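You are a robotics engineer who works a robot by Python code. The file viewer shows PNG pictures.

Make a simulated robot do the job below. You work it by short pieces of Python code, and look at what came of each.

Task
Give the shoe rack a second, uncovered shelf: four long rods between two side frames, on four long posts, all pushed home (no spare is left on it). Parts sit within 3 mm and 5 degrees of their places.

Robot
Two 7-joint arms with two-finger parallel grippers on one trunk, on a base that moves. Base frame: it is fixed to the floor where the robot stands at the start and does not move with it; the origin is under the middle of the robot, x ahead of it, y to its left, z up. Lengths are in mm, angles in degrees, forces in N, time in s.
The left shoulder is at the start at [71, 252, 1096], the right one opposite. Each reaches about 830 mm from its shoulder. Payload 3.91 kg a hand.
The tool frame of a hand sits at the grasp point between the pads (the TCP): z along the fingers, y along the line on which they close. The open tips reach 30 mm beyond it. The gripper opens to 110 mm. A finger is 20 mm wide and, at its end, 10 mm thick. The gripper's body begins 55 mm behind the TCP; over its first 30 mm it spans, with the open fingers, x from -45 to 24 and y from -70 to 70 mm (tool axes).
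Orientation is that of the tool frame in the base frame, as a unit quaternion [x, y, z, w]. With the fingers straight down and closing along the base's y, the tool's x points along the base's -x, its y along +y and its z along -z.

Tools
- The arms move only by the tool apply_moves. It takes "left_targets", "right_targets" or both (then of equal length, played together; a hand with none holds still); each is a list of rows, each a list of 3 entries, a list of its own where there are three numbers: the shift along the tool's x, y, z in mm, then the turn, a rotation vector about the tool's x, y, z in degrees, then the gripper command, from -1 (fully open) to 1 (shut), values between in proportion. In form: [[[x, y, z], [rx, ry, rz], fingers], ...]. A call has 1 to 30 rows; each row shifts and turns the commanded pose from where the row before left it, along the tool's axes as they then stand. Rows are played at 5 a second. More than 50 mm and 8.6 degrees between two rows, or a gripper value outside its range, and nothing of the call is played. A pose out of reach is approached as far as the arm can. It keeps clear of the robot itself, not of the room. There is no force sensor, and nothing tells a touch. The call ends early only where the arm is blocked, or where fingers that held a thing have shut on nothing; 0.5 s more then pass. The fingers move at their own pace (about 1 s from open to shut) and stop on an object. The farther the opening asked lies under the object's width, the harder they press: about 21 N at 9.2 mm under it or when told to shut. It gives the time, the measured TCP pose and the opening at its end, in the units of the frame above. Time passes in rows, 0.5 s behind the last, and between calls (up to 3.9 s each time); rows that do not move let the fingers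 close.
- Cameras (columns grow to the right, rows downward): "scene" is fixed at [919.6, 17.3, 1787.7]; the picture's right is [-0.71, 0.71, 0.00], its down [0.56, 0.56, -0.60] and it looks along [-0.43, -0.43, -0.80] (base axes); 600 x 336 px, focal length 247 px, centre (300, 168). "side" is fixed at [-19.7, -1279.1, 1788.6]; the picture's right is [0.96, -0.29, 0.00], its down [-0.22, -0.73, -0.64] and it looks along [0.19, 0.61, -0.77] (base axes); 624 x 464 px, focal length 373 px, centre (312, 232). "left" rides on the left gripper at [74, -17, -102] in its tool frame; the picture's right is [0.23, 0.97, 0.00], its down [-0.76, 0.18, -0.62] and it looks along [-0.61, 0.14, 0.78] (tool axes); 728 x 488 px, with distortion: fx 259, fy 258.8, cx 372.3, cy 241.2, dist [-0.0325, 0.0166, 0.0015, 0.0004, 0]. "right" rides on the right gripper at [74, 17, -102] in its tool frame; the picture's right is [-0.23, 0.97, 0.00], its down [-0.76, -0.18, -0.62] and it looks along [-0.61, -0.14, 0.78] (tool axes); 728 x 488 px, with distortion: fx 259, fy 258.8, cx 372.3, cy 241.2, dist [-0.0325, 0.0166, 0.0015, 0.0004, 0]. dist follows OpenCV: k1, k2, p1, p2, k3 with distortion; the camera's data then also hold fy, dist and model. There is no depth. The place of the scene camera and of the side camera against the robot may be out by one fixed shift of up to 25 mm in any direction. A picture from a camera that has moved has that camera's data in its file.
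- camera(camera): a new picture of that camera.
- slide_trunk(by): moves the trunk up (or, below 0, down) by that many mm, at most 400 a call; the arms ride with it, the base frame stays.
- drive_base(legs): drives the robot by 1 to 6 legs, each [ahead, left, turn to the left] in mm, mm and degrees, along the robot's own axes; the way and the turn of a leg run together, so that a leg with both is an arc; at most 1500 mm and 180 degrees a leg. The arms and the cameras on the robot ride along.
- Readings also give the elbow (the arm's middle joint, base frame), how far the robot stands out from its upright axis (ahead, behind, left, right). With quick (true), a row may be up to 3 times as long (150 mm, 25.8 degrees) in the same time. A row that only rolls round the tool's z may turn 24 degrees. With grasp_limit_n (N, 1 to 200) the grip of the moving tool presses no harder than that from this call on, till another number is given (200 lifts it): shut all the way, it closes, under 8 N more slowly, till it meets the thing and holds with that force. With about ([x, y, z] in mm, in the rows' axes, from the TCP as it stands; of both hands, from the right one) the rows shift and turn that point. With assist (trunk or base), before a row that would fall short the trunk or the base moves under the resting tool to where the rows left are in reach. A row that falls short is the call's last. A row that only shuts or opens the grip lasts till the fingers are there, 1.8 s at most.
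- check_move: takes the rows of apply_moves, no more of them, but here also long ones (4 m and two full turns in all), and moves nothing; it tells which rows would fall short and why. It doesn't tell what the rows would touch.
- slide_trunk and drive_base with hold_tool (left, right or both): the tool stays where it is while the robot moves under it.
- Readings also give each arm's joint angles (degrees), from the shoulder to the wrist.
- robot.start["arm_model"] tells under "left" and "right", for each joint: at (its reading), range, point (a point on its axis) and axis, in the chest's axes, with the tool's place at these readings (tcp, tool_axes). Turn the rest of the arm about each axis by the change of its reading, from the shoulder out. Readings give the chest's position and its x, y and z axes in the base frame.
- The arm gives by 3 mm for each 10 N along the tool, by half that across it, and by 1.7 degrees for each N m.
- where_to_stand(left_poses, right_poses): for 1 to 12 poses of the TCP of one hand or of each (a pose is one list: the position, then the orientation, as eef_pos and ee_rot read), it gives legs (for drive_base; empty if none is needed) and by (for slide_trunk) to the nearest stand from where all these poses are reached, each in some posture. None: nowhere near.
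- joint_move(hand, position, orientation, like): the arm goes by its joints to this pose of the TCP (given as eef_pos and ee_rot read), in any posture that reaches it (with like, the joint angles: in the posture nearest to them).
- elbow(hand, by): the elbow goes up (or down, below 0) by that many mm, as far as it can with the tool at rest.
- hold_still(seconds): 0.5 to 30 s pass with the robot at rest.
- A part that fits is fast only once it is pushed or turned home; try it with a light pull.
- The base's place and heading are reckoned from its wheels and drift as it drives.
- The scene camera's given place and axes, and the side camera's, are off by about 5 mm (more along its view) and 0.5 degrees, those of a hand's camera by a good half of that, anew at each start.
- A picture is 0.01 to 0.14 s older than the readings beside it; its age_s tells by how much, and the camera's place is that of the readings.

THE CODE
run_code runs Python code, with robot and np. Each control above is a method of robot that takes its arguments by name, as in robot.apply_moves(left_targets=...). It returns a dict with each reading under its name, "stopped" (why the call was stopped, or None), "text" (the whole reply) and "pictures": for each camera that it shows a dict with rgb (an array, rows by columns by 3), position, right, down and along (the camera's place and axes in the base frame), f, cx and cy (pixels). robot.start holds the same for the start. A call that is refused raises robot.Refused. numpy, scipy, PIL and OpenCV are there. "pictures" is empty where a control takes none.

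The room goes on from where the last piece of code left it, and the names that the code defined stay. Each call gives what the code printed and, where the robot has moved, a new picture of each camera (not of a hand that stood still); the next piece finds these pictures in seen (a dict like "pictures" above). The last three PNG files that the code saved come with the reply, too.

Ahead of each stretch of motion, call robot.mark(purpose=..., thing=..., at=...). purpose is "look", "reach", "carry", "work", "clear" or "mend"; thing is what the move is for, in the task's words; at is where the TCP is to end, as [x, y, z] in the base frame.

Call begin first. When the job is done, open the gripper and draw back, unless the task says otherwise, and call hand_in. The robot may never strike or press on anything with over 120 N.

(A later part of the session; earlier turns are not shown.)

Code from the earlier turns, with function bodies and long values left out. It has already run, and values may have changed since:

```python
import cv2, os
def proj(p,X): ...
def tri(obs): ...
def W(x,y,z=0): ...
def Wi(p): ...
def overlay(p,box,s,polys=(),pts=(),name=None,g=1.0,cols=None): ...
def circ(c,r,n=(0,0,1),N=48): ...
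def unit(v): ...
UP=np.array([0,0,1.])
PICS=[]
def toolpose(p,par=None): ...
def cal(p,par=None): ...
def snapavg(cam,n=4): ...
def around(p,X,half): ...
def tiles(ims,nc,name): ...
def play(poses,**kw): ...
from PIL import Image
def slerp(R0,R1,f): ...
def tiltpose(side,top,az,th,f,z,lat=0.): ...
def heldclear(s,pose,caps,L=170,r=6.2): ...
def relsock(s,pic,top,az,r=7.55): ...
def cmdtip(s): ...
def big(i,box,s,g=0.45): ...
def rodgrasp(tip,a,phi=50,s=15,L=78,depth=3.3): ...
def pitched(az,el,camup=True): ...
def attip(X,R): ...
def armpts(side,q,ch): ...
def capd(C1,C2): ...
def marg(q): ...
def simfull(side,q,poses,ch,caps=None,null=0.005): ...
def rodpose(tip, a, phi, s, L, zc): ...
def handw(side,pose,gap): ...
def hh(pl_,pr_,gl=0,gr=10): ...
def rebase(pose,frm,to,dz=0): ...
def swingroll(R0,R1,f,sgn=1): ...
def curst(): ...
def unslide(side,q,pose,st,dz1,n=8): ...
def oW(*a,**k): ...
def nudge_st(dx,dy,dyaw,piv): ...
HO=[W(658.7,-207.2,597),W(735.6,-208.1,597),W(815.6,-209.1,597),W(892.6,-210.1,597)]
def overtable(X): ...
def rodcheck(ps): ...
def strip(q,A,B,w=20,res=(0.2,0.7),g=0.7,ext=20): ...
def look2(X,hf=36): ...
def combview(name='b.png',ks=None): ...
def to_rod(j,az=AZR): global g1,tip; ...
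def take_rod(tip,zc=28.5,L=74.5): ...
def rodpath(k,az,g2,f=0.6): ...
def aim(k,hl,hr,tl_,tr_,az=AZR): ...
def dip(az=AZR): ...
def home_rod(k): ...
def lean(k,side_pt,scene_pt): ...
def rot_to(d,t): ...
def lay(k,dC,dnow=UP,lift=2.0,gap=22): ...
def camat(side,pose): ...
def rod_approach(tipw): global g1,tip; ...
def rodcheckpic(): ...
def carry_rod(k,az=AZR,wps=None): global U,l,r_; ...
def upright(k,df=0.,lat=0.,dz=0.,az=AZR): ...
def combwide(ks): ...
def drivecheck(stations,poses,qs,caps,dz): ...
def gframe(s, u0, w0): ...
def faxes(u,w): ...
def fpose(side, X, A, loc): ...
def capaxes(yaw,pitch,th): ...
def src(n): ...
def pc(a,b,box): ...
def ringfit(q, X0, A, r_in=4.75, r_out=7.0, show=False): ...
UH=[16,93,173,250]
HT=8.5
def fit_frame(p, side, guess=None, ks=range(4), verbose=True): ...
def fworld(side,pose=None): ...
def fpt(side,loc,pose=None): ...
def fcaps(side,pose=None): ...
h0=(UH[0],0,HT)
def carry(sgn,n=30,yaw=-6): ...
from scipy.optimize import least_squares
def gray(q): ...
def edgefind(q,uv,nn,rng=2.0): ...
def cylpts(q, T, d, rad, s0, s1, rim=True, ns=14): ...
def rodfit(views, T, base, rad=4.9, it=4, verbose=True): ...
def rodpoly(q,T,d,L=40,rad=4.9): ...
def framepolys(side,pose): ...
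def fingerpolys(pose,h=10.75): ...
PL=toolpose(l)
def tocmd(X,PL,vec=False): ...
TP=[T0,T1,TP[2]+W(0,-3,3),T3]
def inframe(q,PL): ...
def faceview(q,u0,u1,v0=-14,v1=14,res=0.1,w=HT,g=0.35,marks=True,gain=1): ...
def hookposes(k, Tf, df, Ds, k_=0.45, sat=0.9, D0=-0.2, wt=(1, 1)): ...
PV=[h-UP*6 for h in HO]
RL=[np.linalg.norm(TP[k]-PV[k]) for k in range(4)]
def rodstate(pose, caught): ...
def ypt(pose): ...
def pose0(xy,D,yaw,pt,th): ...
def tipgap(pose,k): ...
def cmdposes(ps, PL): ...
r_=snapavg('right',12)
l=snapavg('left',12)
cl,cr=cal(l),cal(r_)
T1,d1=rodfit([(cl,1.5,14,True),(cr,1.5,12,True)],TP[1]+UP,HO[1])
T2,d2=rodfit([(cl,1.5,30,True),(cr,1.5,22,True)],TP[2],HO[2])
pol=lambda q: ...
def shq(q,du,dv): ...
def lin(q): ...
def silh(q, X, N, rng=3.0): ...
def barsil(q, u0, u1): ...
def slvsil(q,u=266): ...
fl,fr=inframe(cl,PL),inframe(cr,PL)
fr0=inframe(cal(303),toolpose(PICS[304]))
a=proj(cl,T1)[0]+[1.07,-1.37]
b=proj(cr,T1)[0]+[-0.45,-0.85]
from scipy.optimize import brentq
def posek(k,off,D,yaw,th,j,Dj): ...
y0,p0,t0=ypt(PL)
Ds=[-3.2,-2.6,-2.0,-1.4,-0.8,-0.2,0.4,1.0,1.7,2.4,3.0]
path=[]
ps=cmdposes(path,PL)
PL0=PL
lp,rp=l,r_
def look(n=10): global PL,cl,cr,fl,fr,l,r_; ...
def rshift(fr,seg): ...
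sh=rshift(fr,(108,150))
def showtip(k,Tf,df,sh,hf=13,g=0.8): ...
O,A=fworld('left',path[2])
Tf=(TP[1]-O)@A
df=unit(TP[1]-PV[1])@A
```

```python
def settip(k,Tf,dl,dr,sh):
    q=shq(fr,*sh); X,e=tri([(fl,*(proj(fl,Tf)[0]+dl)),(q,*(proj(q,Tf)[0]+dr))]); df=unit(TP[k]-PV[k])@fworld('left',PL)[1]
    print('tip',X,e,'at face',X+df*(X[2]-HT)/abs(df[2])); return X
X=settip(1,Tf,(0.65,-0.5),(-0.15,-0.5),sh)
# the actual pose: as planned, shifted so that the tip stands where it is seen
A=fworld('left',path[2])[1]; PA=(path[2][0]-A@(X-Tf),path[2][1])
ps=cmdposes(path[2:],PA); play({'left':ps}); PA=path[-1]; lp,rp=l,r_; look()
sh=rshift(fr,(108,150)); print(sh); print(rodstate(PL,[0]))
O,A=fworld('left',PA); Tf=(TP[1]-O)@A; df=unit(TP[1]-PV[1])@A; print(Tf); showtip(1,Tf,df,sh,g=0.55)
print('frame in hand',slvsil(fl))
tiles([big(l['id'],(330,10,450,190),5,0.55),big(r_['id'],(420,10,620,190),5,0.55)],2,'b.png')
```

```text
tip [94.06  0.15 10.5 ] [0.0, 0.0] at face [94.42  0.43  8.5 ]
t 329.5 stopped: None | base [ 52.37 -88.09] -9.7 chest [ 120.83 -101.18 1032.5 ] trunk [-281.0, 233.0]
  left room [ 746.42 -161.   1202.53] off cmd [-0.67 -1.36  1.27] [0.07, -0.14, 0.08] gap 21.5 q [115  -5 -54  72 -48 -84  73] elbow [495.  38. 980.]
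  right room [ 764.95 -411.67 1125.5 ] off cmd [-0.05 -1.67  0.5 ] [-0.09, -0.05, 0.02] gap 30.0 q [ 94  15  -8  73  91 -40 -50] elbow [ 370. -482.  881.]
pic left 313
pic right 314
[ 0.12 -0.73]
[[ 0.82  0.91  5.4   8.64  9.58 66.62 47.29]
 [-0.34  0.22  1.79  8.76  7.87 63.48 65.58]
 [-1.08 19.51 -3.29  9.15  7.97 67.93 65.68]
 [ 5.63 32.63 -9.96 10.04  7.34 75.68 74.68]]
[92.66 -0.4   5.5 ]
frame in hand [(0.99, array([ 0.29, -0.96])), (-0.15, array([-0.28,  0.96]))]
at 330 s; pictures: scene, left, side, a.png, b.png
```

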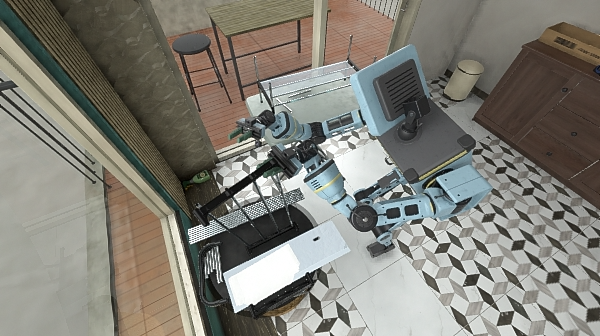

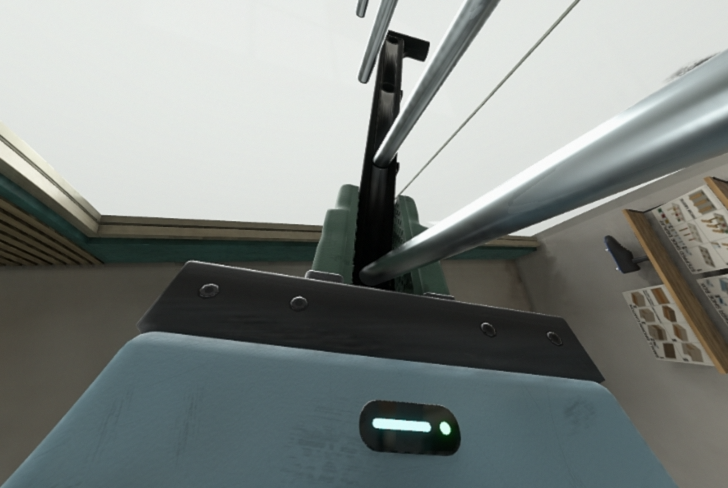

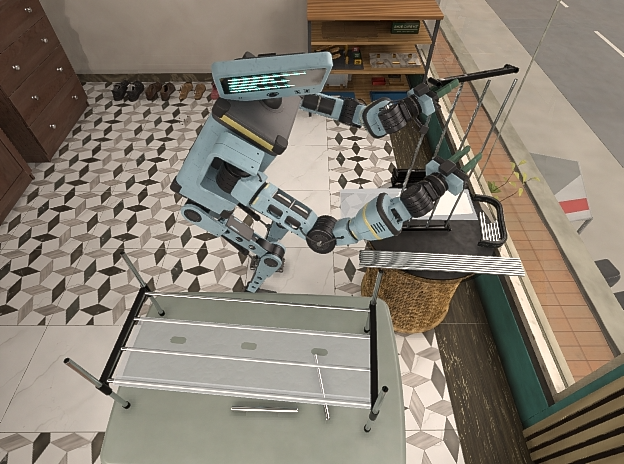

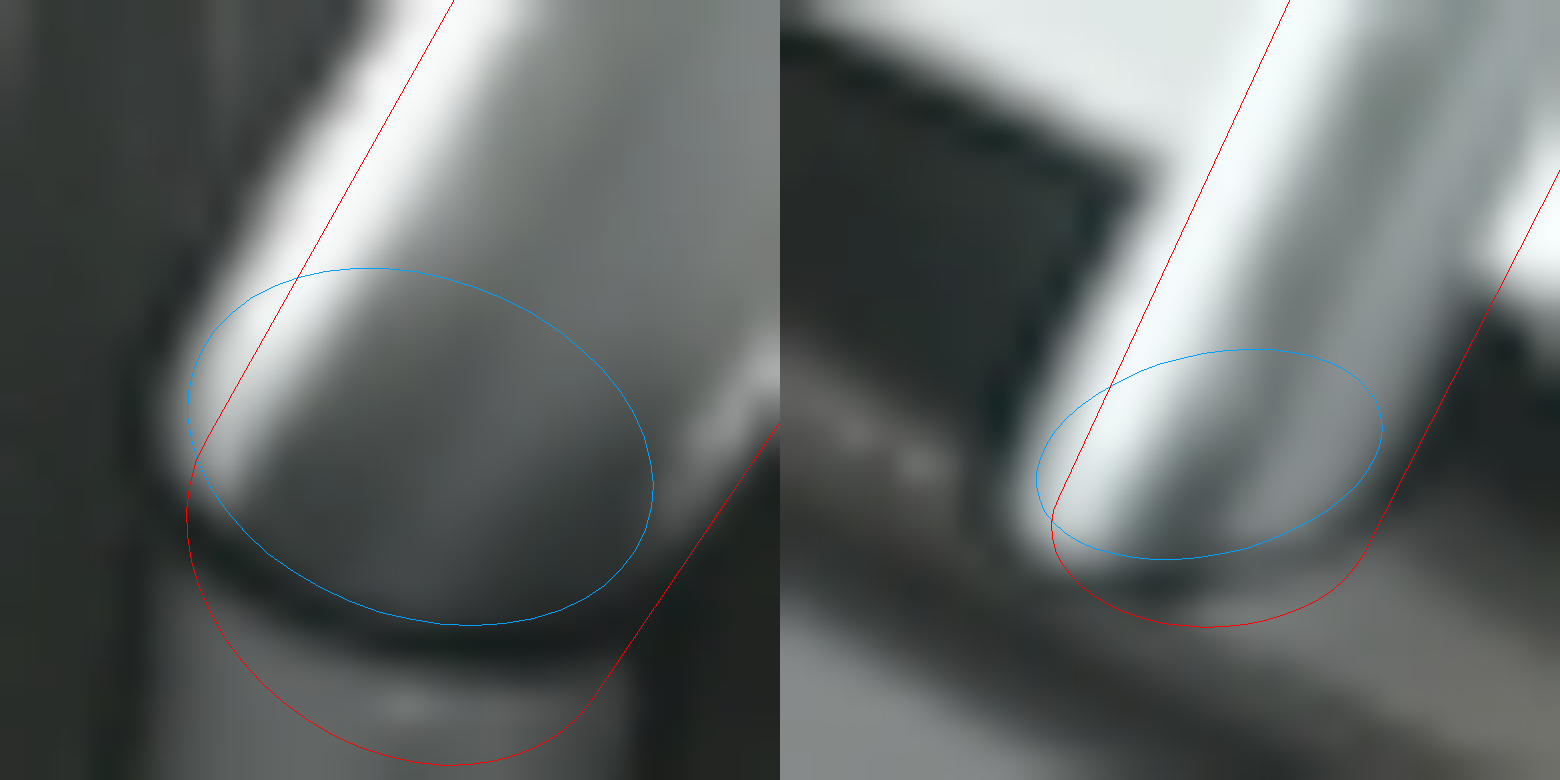

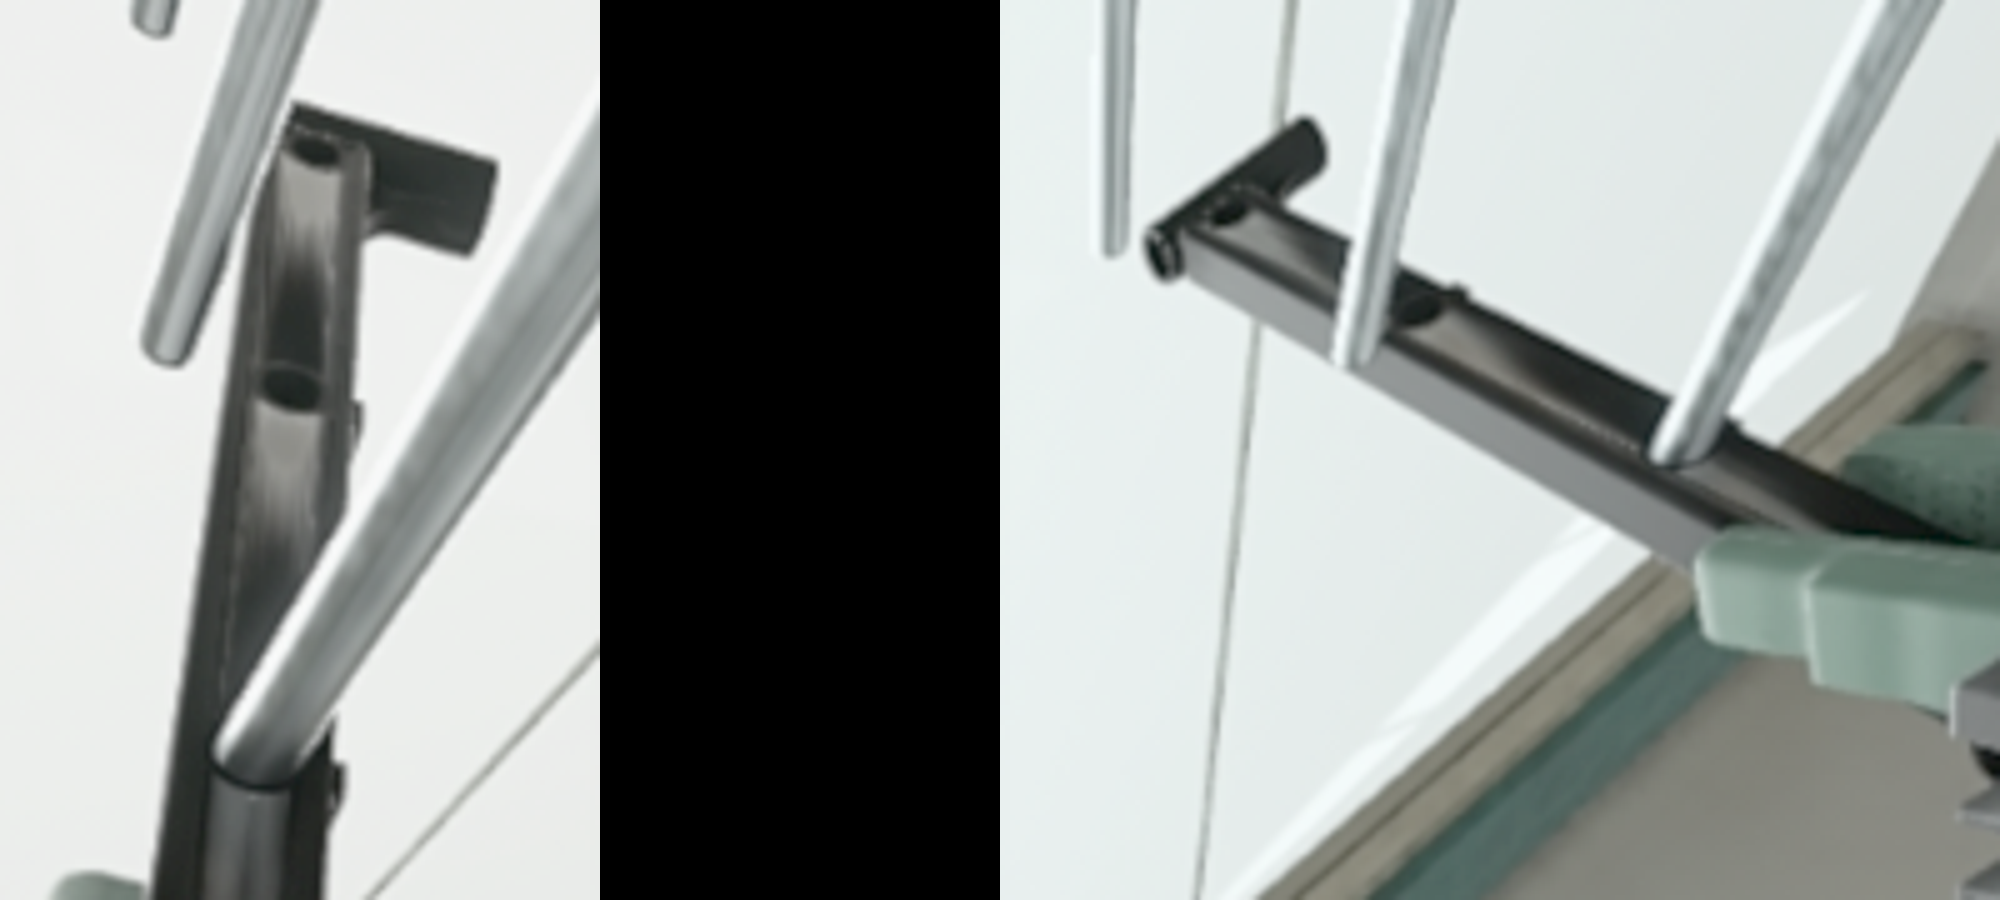

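```python
CR0=shq(cal(309),-0.69,0.24)
def crfix(p): q=dict(CR0); q.update(id=p['id'],rgb=p['rgb'],fl=p['fl']); return q
for p,P_ in ((PICS[309],PL0),(rp,path[2]),(r_,PA)): print(rshift(inframe(crfix(p),P_),(108,150)))
q=CR0; X=fpt('left',[130,0,0],PA); A=fworld('left',PA)[1]; print('px per mm u,v,w',[(proj(q,X+A[:,i])-proj(q,X))[0] for i in range(3)])
ims=[overlay(crfix(p),(543,88,573,118),18,[rodpoly(CR0,TP[1],unit(TP[1]-PV[1]))],g=0.7) for p in (PICS[309],rp,r_)]
ims+=[overlay(crfix(p),(477,66,507,96),18,[rodpoly(CR0,TP[2],unit(TP[2]-PV[2]))],g=0.7) for p in (PICS[309],rp)]
q=camat('left',PA); ims.append(overlay(q,(349,62,379,92),18,[rodpoly(q,TP[2],unit(TP[2]-PV[2]))],g=2))
tiles(ims,3,'a.png')
```

```text
[-0.1   0.01]
[0.09 0.11]
[ 0.63 -0.07]
px per mm u,v,w [array([-0.64, -0.34]), array([-0.77,  0.53]), array([ 0.08, -0.77])]
at 330 s; pictures: a.png
```

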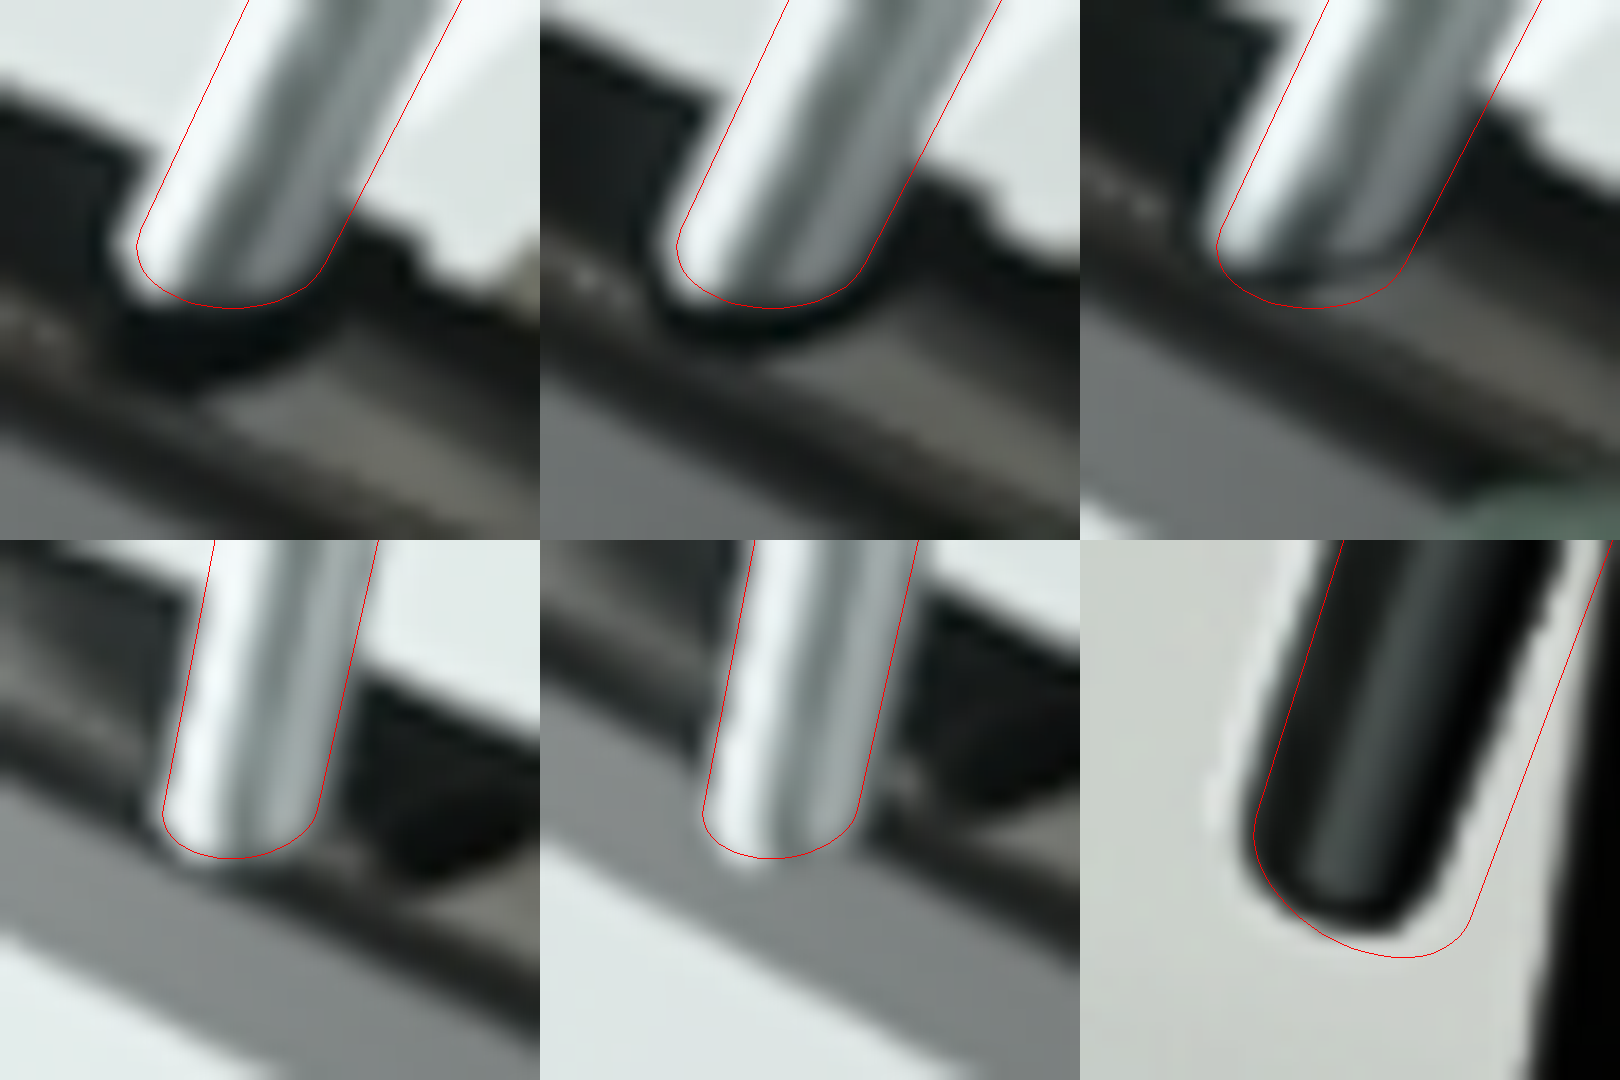

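```python
A=fworld('left',PA)[1]; a2=proj(camat('left',PA),TP[2])[0]+[-1.6,-1.2]
PA=(PA[0]+A@np.array([-0.5,-0.4,0]),PA[1]); q=camat('left',PA)
X,e=tri([(q,*a2),(CR0,*(proj(CR0,TP[2])[0]+[0.35,0.15]))]); print(Wi(X),e); TP[2]=X
T3,_=rodfit([(q,1,12,True),(crfix(r_),2,50,True)],TP[3],HO[3]); TP[3]=T3
for k in (2,3): RL[k]=np.linalg.norm(TP[k]-PV[k])
print(np.round(RL,1)); print(ypt(PA)); print(rodstate(PA,[0,1]))
for yaw in (3,8,13,21):
  for th in (12,):
    for D,Dj in ((-2.5,2.3),(2.5,4.5)):
        p=posek(2,(0,0),D,yaw,th,1,Dj); st=rodstate(p,[0,1]); print(yaw,th,D,'pitch',round(ypt(p)[1],1),'r0',st[0,2:],'r1',st[1,2:],'r2 tilt',st[2,3:5],'gap3',round(tipgap(p,3),1))
tiles([overlay(q,around(q,T3,15),25,[rodpoly(q,T3,unit(T3-PV[3]))],g=3),overlay(crfix(r_),around(CR0,T3,15),25,[rodpoly(CR0,T3,unit(T3-PV[3]))],g=3)],2,'a.png')
```

```text
[ 881.05 -145.32 1211.24] [0.1, 0.1]
tip [ 964.01 -137.7  1208.32] moved [-3.21 -2.2  -2.51] base [-1.55 -0.77] bias [-0.99 -0.95] med 0.04
[627.2 626.9 627.  625.8]
(np.float64(15.11939805821099), np.float64(1.3790692373392344), np.float64(11.96416129242956))
[[  0.96   1.06   6.44   8.48   9.39  66.38  46.82]
 [  0.44   0.39   2.9    8.66   7.68  63.86  65.26]
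 [ -2.57  20.31  -3.17   8.86   7.85  66.35  63.98]
 [  2.41  33.26 -10.91   9.61   7.22  72.47  72.48]]
3 12 -2.5 pitch 3.3 r0 [ 7.18  9.51  6.8  64.55 59.52] r1 [ 2.3   9.5   6.6  64.36 61.64] r2 tilt [9.69 6.39] gap3 8.3
3 12 2.5 pitch 1.2 r0 [ 6.69  7.34  6.88 63.72 58.94] r1 [ 4.5   7.37  6.66 63.93 61.33] r2 tilt [7.6  6.42] gap3 0.5
8 12 -2.5 pitch 2.9 r0 [ 7.05  9.51  8.65 65.8  45.74] r1 [ 2.3   9.53  7.82 65.   54.67] r2 tilt [9.76 6.98] gap3 9.2
8 12 2.5 pitch 0.8 r0 [ 6.55  7.33  8.71 65.02 45.14] r1 [ 4.5   7.4   7.87 64.6  54.33] r2 tilt [7.67 7.  ] gap3 1.4
13 12 -2.5 pitch 2.6 r0 [ 6.77  9.47 10.53 68.26 32.11] r1 [ 2.3   9.57  9.07 66.26 47.79] r2 tilt [9.88 7.6 ] gap3 10.2
13 12 2.5 pitch 0.5 r0 [ 6.28  7.27 10.57 67.5  31.52] r1 [ 4.5   7.43  9.11 65.88 47.42] r2 tilt [7.79 7.62] gap3 2.4
21 12 -2.5 pitch 2.3 r0 [ 6.03  9.3  13.53 74.62 10.92] r1 [ 2.3   9.65 11.1  69.52 37.08] r2 tilt [10.2   8.66] gap3 13.2
21 12 2.5 pitch 0.2 r0 [ 5.54  7.08 13.55 73.89 10.34] r1 [ 4.5   7.49 11.13 69.16 36.67] r2 tilt [8.1  8.68] gap3 5.9
at 330 s; pictures: a.png
```

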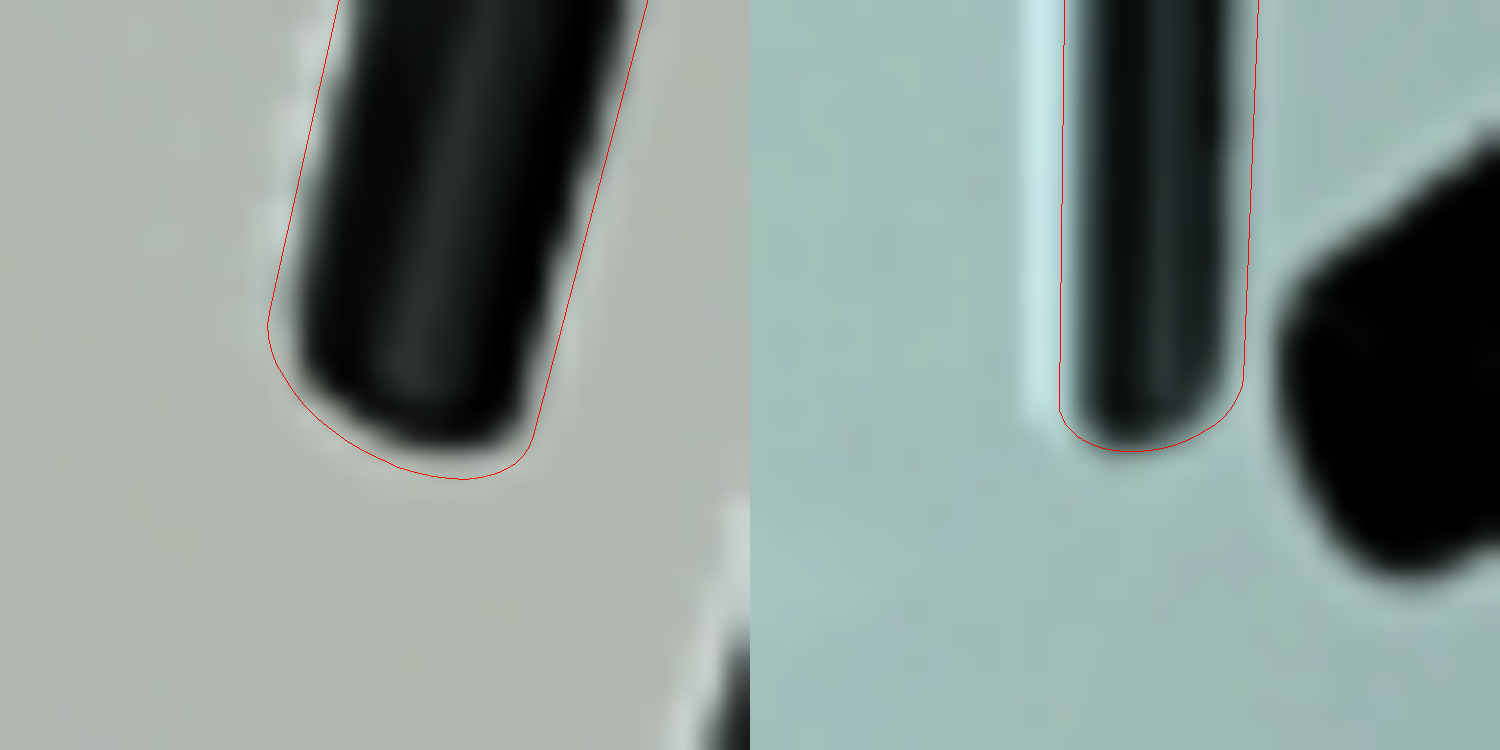

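```python
X,e=tri([(q,*proj(q,T3)[0]),(CR0,*(proj(CR0,T3)[0]+[-0.55,0.2]))]); TP[3]=X; RL[3]=np.linalg.norm(X-PV[3]); print(Wi(X),e,RL[3])
def between(P0,P1,n,caught,j0,j1,lead=2.0):
    # from pose P0 to P1; the depths of rods j0, j1 get to their end values early
    a,b=np.array(ypt(P0)),np.array(ypt(P1)); X0,X1=fpt('left',h0,P0),fpt('left',h0,P1); s0,s1=rodstate(P0,caught)[[j0,j1],2],rodstate(P1,caught)[[j0,j1],2]; out=[]
    for f in np.linspace(0,1,n+1)[1:]:
        g=f*f*(3-2*f); y=a+(b-a)*g; X=X0+(X1-X0)*g; want=s0+(s1-s0)*min(1,f*lead)
        mk=lambda x:fpose('left',X+UP*x[0],capaxes(y[0],y[1]+x[1],y[2]),h0)
        out.append(mk(least_squares(lambda x:rodstate(mk(x),caught)[[j0,j1],2]-want,[0,0],diff_step=None).x))
    return out
P1=posek(2,(0.8,0.8),-2.9,9,12.3,1,2.1); path=between(PA,P1,8,[0,1],0,1)
for p in path: st=rodstate(p,[0,1]); print(st[0,2:],st[1,2:],round(tipgap(p,2),1),round(tipgap(p,3),1))
assert min(tipgap(p,2) for p in path)>1.5
play({'left':cmdposes(path,PA)},quiet=True); PA=path[-1]; lp,rp=l,r_; look()
fr=inframe(crfix(r_),PA); sh=rshift(fr,(122,160)); print(sh); print(rodstate(PL,[0,1]))
O,A=fworld('left',PA); Tf=(TP[2]-O)@A; df=unit(TP[2]-PV[2])@A; print(Tf); showtip(2,Tf,df,sh,hf=11,g=0.7)
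print('frame in hand',slvsil(fl))
tiles([big(l['id'],(330,10,450,190),5,0.55),big(r_['id'],(420,10,620,190),5,0.55)],2,'b.png')
```

```text
[ 965.34 -137.31 1208.95] [0.1, 0.1] 626.6234665166538
[ 6.52  8.71  9.38 66.35 46.69] [ 2.7   8.88  7.7  63.87 64.76] 4.5 16.2
[ 6.61  8.94  9.36 66.23 46.33] [ 2.5   9.09  7.77 63.95 63.48] 3.3 14.2
[ 6.69  9.17  9.34 66.06 45.83] [ 2.3   9.29  7.86 64.05 61.67] 2.9 12.0
[ 6.78  9.41  9.31 65.86 45.26] [ 2.1   9.5   7.97 64.14 59.59] 3.1 11.5
[ 6.78  9.41  9.29 65.66 44.68] [ 2.1   9.48  8.09 64.23 57.53] 2.6 10.3
[ 6.78  9.41  9.27 65.48 44.17] [ 2.1   9.46  8.19 64.28 55.72] 2.3 9.7
[ 6.78  9.41  9.26 65.35 43.81] [ 2.1   9.45  8.26 64.31 54.45] 2.0 9.3
[ 6.78  9.41  9.25 65.3  43.68] [ 2.1   9.45  8.29 64.32 53.96] 1.9 9.2
pic left 315
pic right 316
[ 0.57 -0.14]
[[  1.01   1.01   6.03   9.47   9.55  65.78  43.88]
 [  0.22   0.2    1.34   9.51   8.61  64.84  53.9 ]
 [ -0.32  -0.08  -3.52   9.76   7.71  66.35  63.98]
 [  6.99   3.42 -10.85  10.56   6.98  73.81  72.87]]
[173.3    0.42  11.4 ]
frame in hand [(0.99, array([ 0.29, -0.96])), (-0.29, array([-0.28,  0.96]))]
at 331 s; pictures: scene, left, side, a.png, b.png
```

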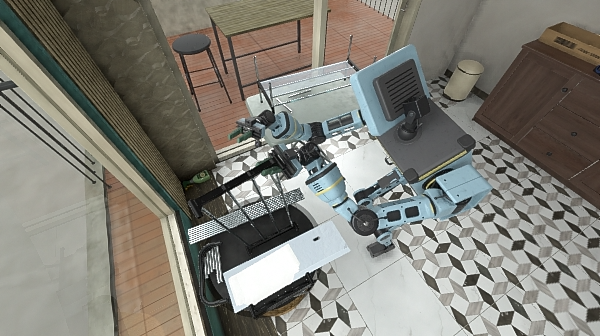

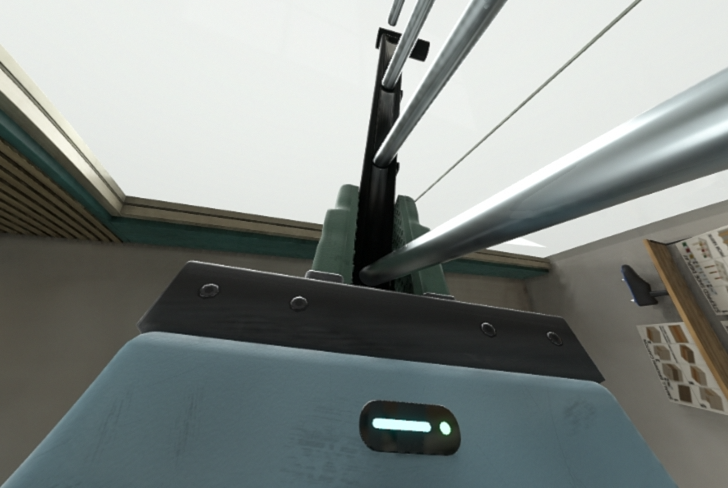

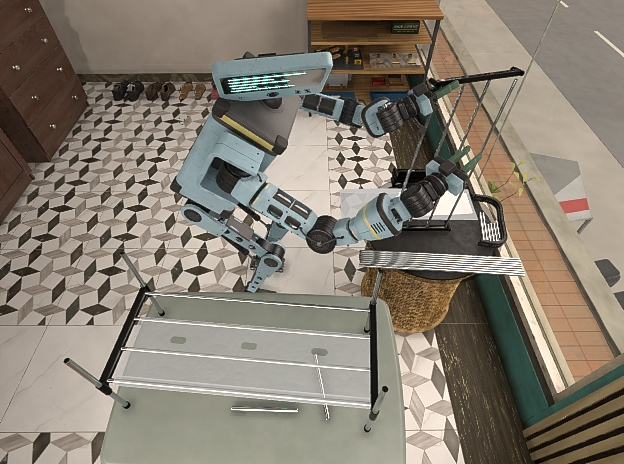

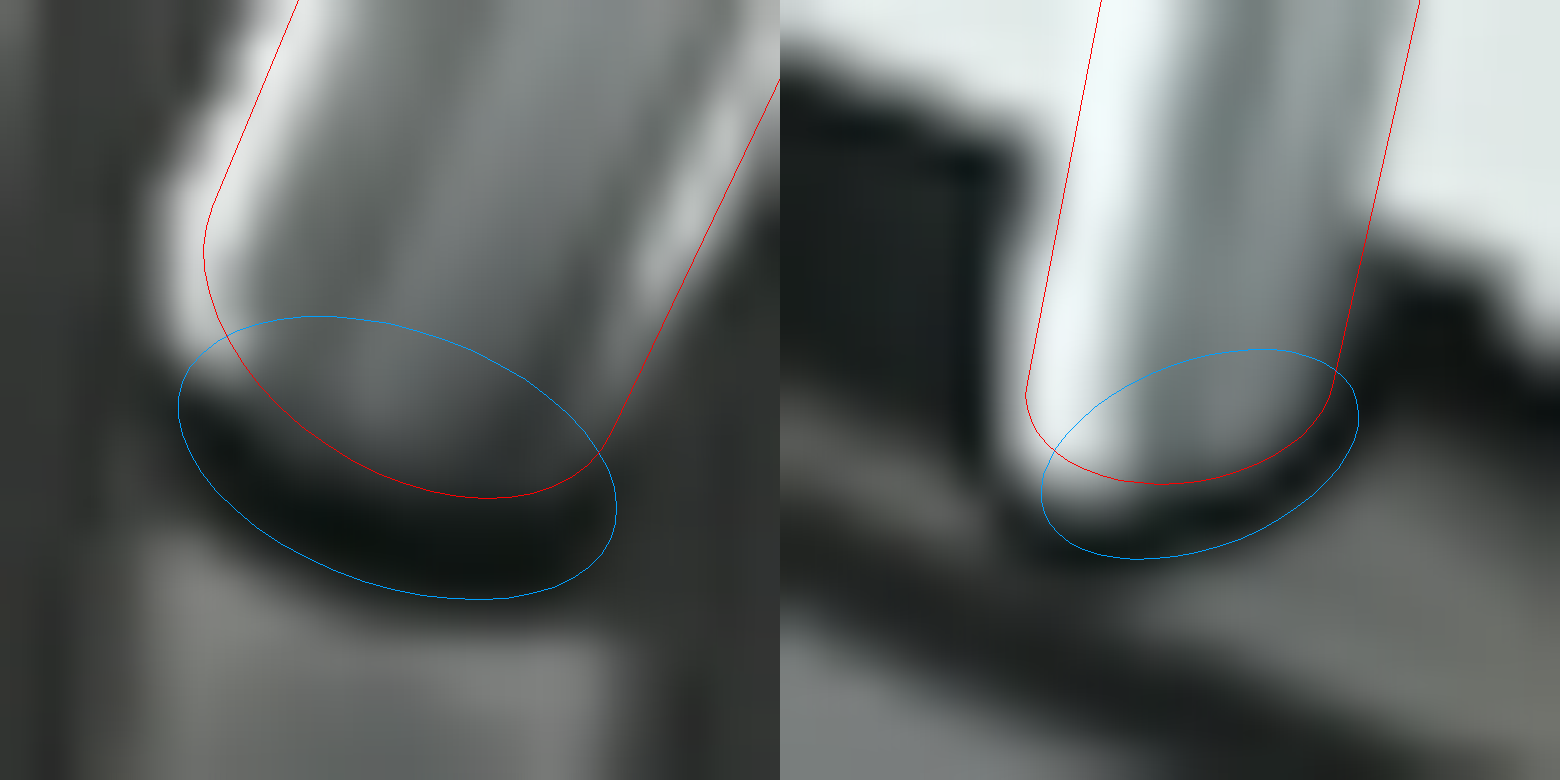

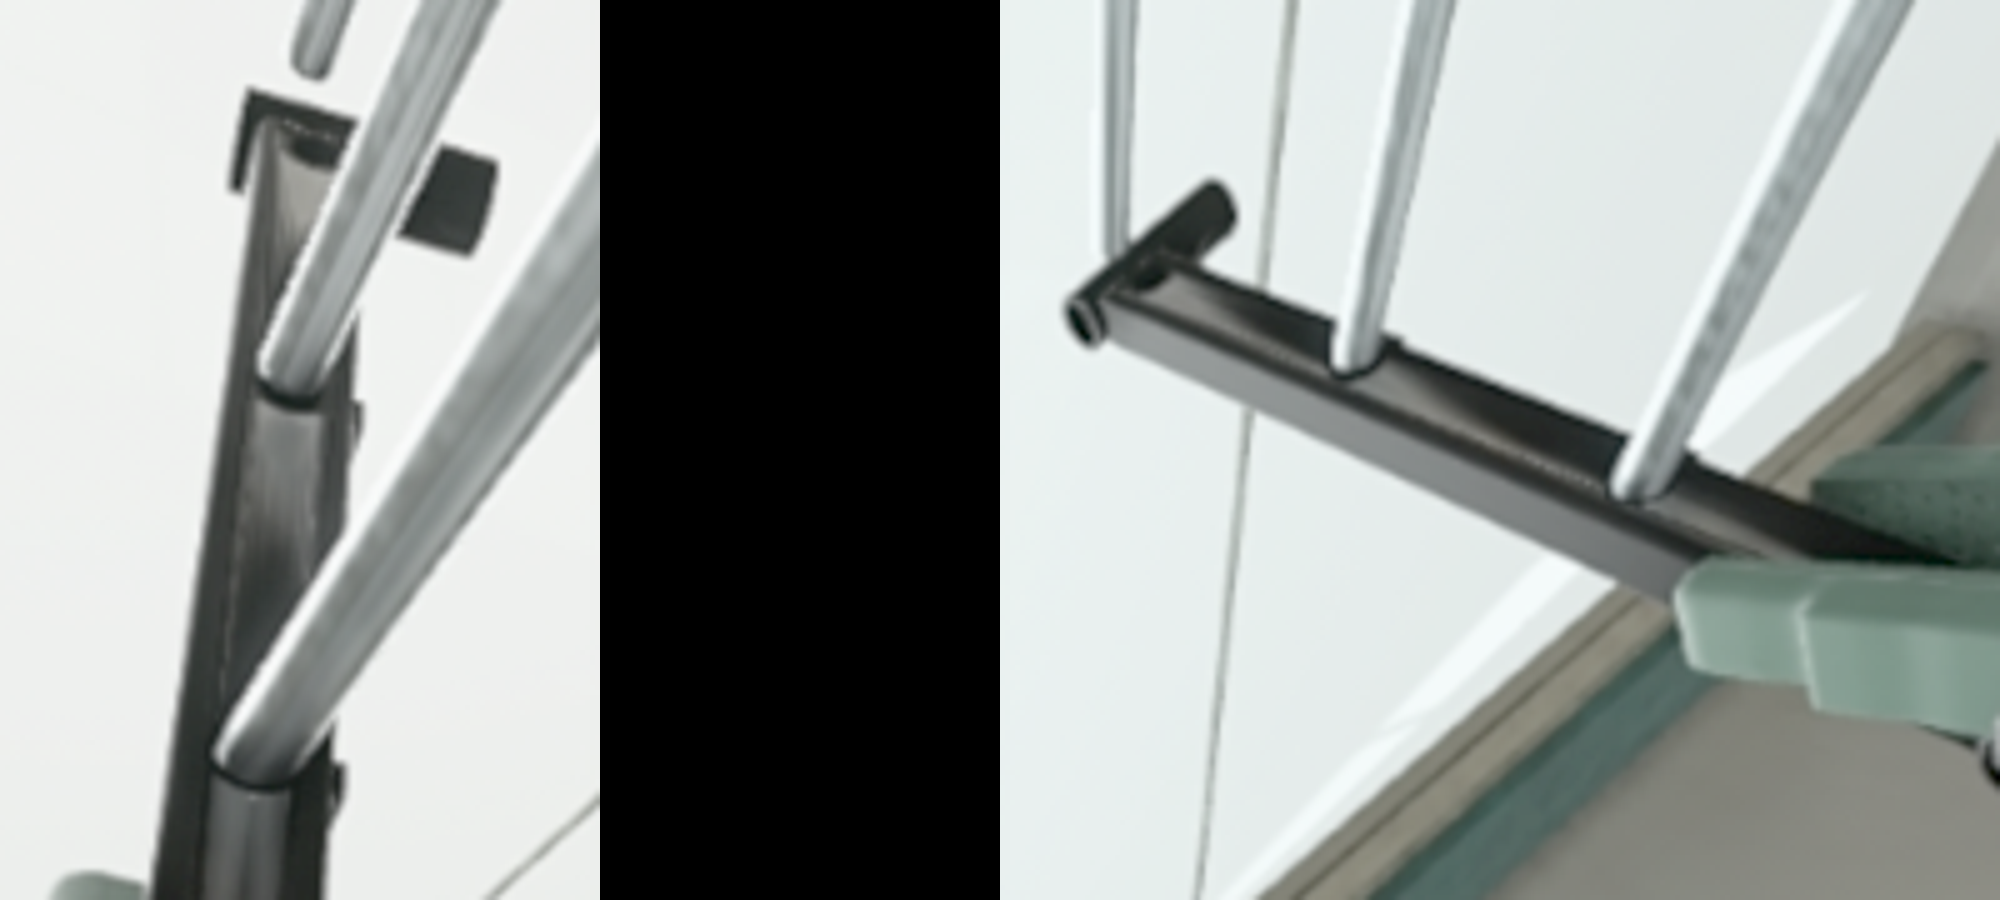

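```python
X=settip(2,Tf,(-0.35,0.25),(-0.2,0.3),sh)
for dl,dr in [((-0.35,0.0),(-0.2,0.3)),((-0.35,0.25),(-0.4,0.3)),((-0.35,0.25),(0,0.3))]: settip(2,Tf,dl,dr,sh)
y0,p0,t0=ypt(PA)
Ds=[-2.4,-1.9,-1.4,-0.8,-0.2,0.4,1.0,1.7,2.4]; path=[]
for D in Ds:
    ou=np.clip(-0.55*(D+0.2),-1.0,0.9); ov=np.clip(-0.4*(D+0.2),-0.7,0.6); p=posek(2,(ou,ov),D,y0,t0,1,np.interp(D,[-2.4,2.4],[2.2,4.8])); path.append(p)
    print(round(ypt(p)[1],1),rodstate(p,[0,1])[:3,2:6].ravel(),round(tipgap(p,3),1))
```

```text
tip [173.43   0.62  11.08] [0.0, 0.0] at face [173.88   0.97   8.5 ]
tip [173.34   0.7   11.26] [0.1, 0.1] at face [173.81   1.08   8.5 ]
tip [173.81   0.58  10.9 ] [0.0, 0.0] at face [174.23   0.9    8.5 ]
tip [173.05   0.66  11.27] [0.0, 0.0] at face [173.53   1.04   8.5 ]
2.5 [ 6.51  9.1   9.28 65.11  2.2   9.14  8.32 64.18 -2.4   9.46  7.4  66.35] 8.3
2.3 [ 6.56  8.92  9.28 65.04  2.47  8.97  8.32 64.15 -1.9   9.29  7.4  66.35] 7.5
2.2 [ 6.66  8.81  9.3  65.24  2.74  8.86  8.34 64.37 -1.4   9.16  7.41 66.35] 6.9
2.0 [ 6.8   8.69  9.33 65.54  3.07  8.74  8.36 64.69 -0.8   9.02  7.41 66.35] 6.1
1.9 [ 6.93  8.57  9.35 65.84  3.39  8.62  8.39 65.02 -0.2   8.88  7.41 66.35] 5.3
1.7 [ 7.07  8.45  9.38 66.14  3.72  8.51  8.41 65.34  0.4   8.73  7.41 66.35] 4.5
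1.6 [ 7.2   8.33  9.41 66.44  4.04  8.39  8.44 65.67  1.    8.59  7.41 66.35] 3.7
1.4 [ 7.34  8.17  9.43 66.74  4.42  8.23  8.46 66.    1.7   8.41  7.42 66.35] 2.8
1.2 [ 7.41  7.92  9.44 66.66  4.8   7.99  8.47 65.96  2.4   8.17  7.42 66.35] 1.7
at 331 s; pictures: none, as the robot has not moved
```

```python
A=fworld('left',PA)[1]; PA=(PA[0]-A@(X-Tf)*0.8,PA[1])
play({'left':cmdposes(path,PA)},quiet=True); PA=path[-1]; lp,rp=l,r_; look()
fr=inframe(crfix(r_),PA); sh=rshift(fr,(122,160)); print(sh); print(rodstate(PL,[0,1]))
O,A=fworld('left',PA); Tf=(TP[2]-O)@A; df=unit(TP[2]-PV[2])@A; print(Tf); showtip(2,Tf,df,sh,hf=11,g=0.7); a=Image.open('a.png').copy()
Tf=(TP[3]-O)@A; df=unit(TP[3]-PV[3])@A; print(Tf); showtip(3,Tf,df,sh,hf=14,g=0.7); tiles([a,Image.open('a.png').copy()],1,'a.png')
print('frame in hand',slvsil(fl))
tiles([big(l['id'],(330,0,450,180),5,0.55),big(r_['id'],(420,10,620,190),5,0.55)],2,'b.png')
```

```text
pic left 317
pic right 318
[0.33 2.24]
[[ 0.78  0.87  5.15  8.61  9.59 66.94 42.87]
 [ 0.26  0.26  1.7   8.66  8.65 66.17 53.  ]
 [-1.4  -0.79 -1.54  8.81  7.64 66.35 63.98]
 [ 6.01  3.   -7.5   9.61  6.91 73.81 72.87]]
[172.34  -0.39   6.1 ]
[256.79   3.91  11.16]
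frame in hand [(0.99, array([ 0.29, -0.96])), (-0.3, array([-0.28,  0.96]))]
at 333 s; pictures: scene, side, a.png, b.png
```

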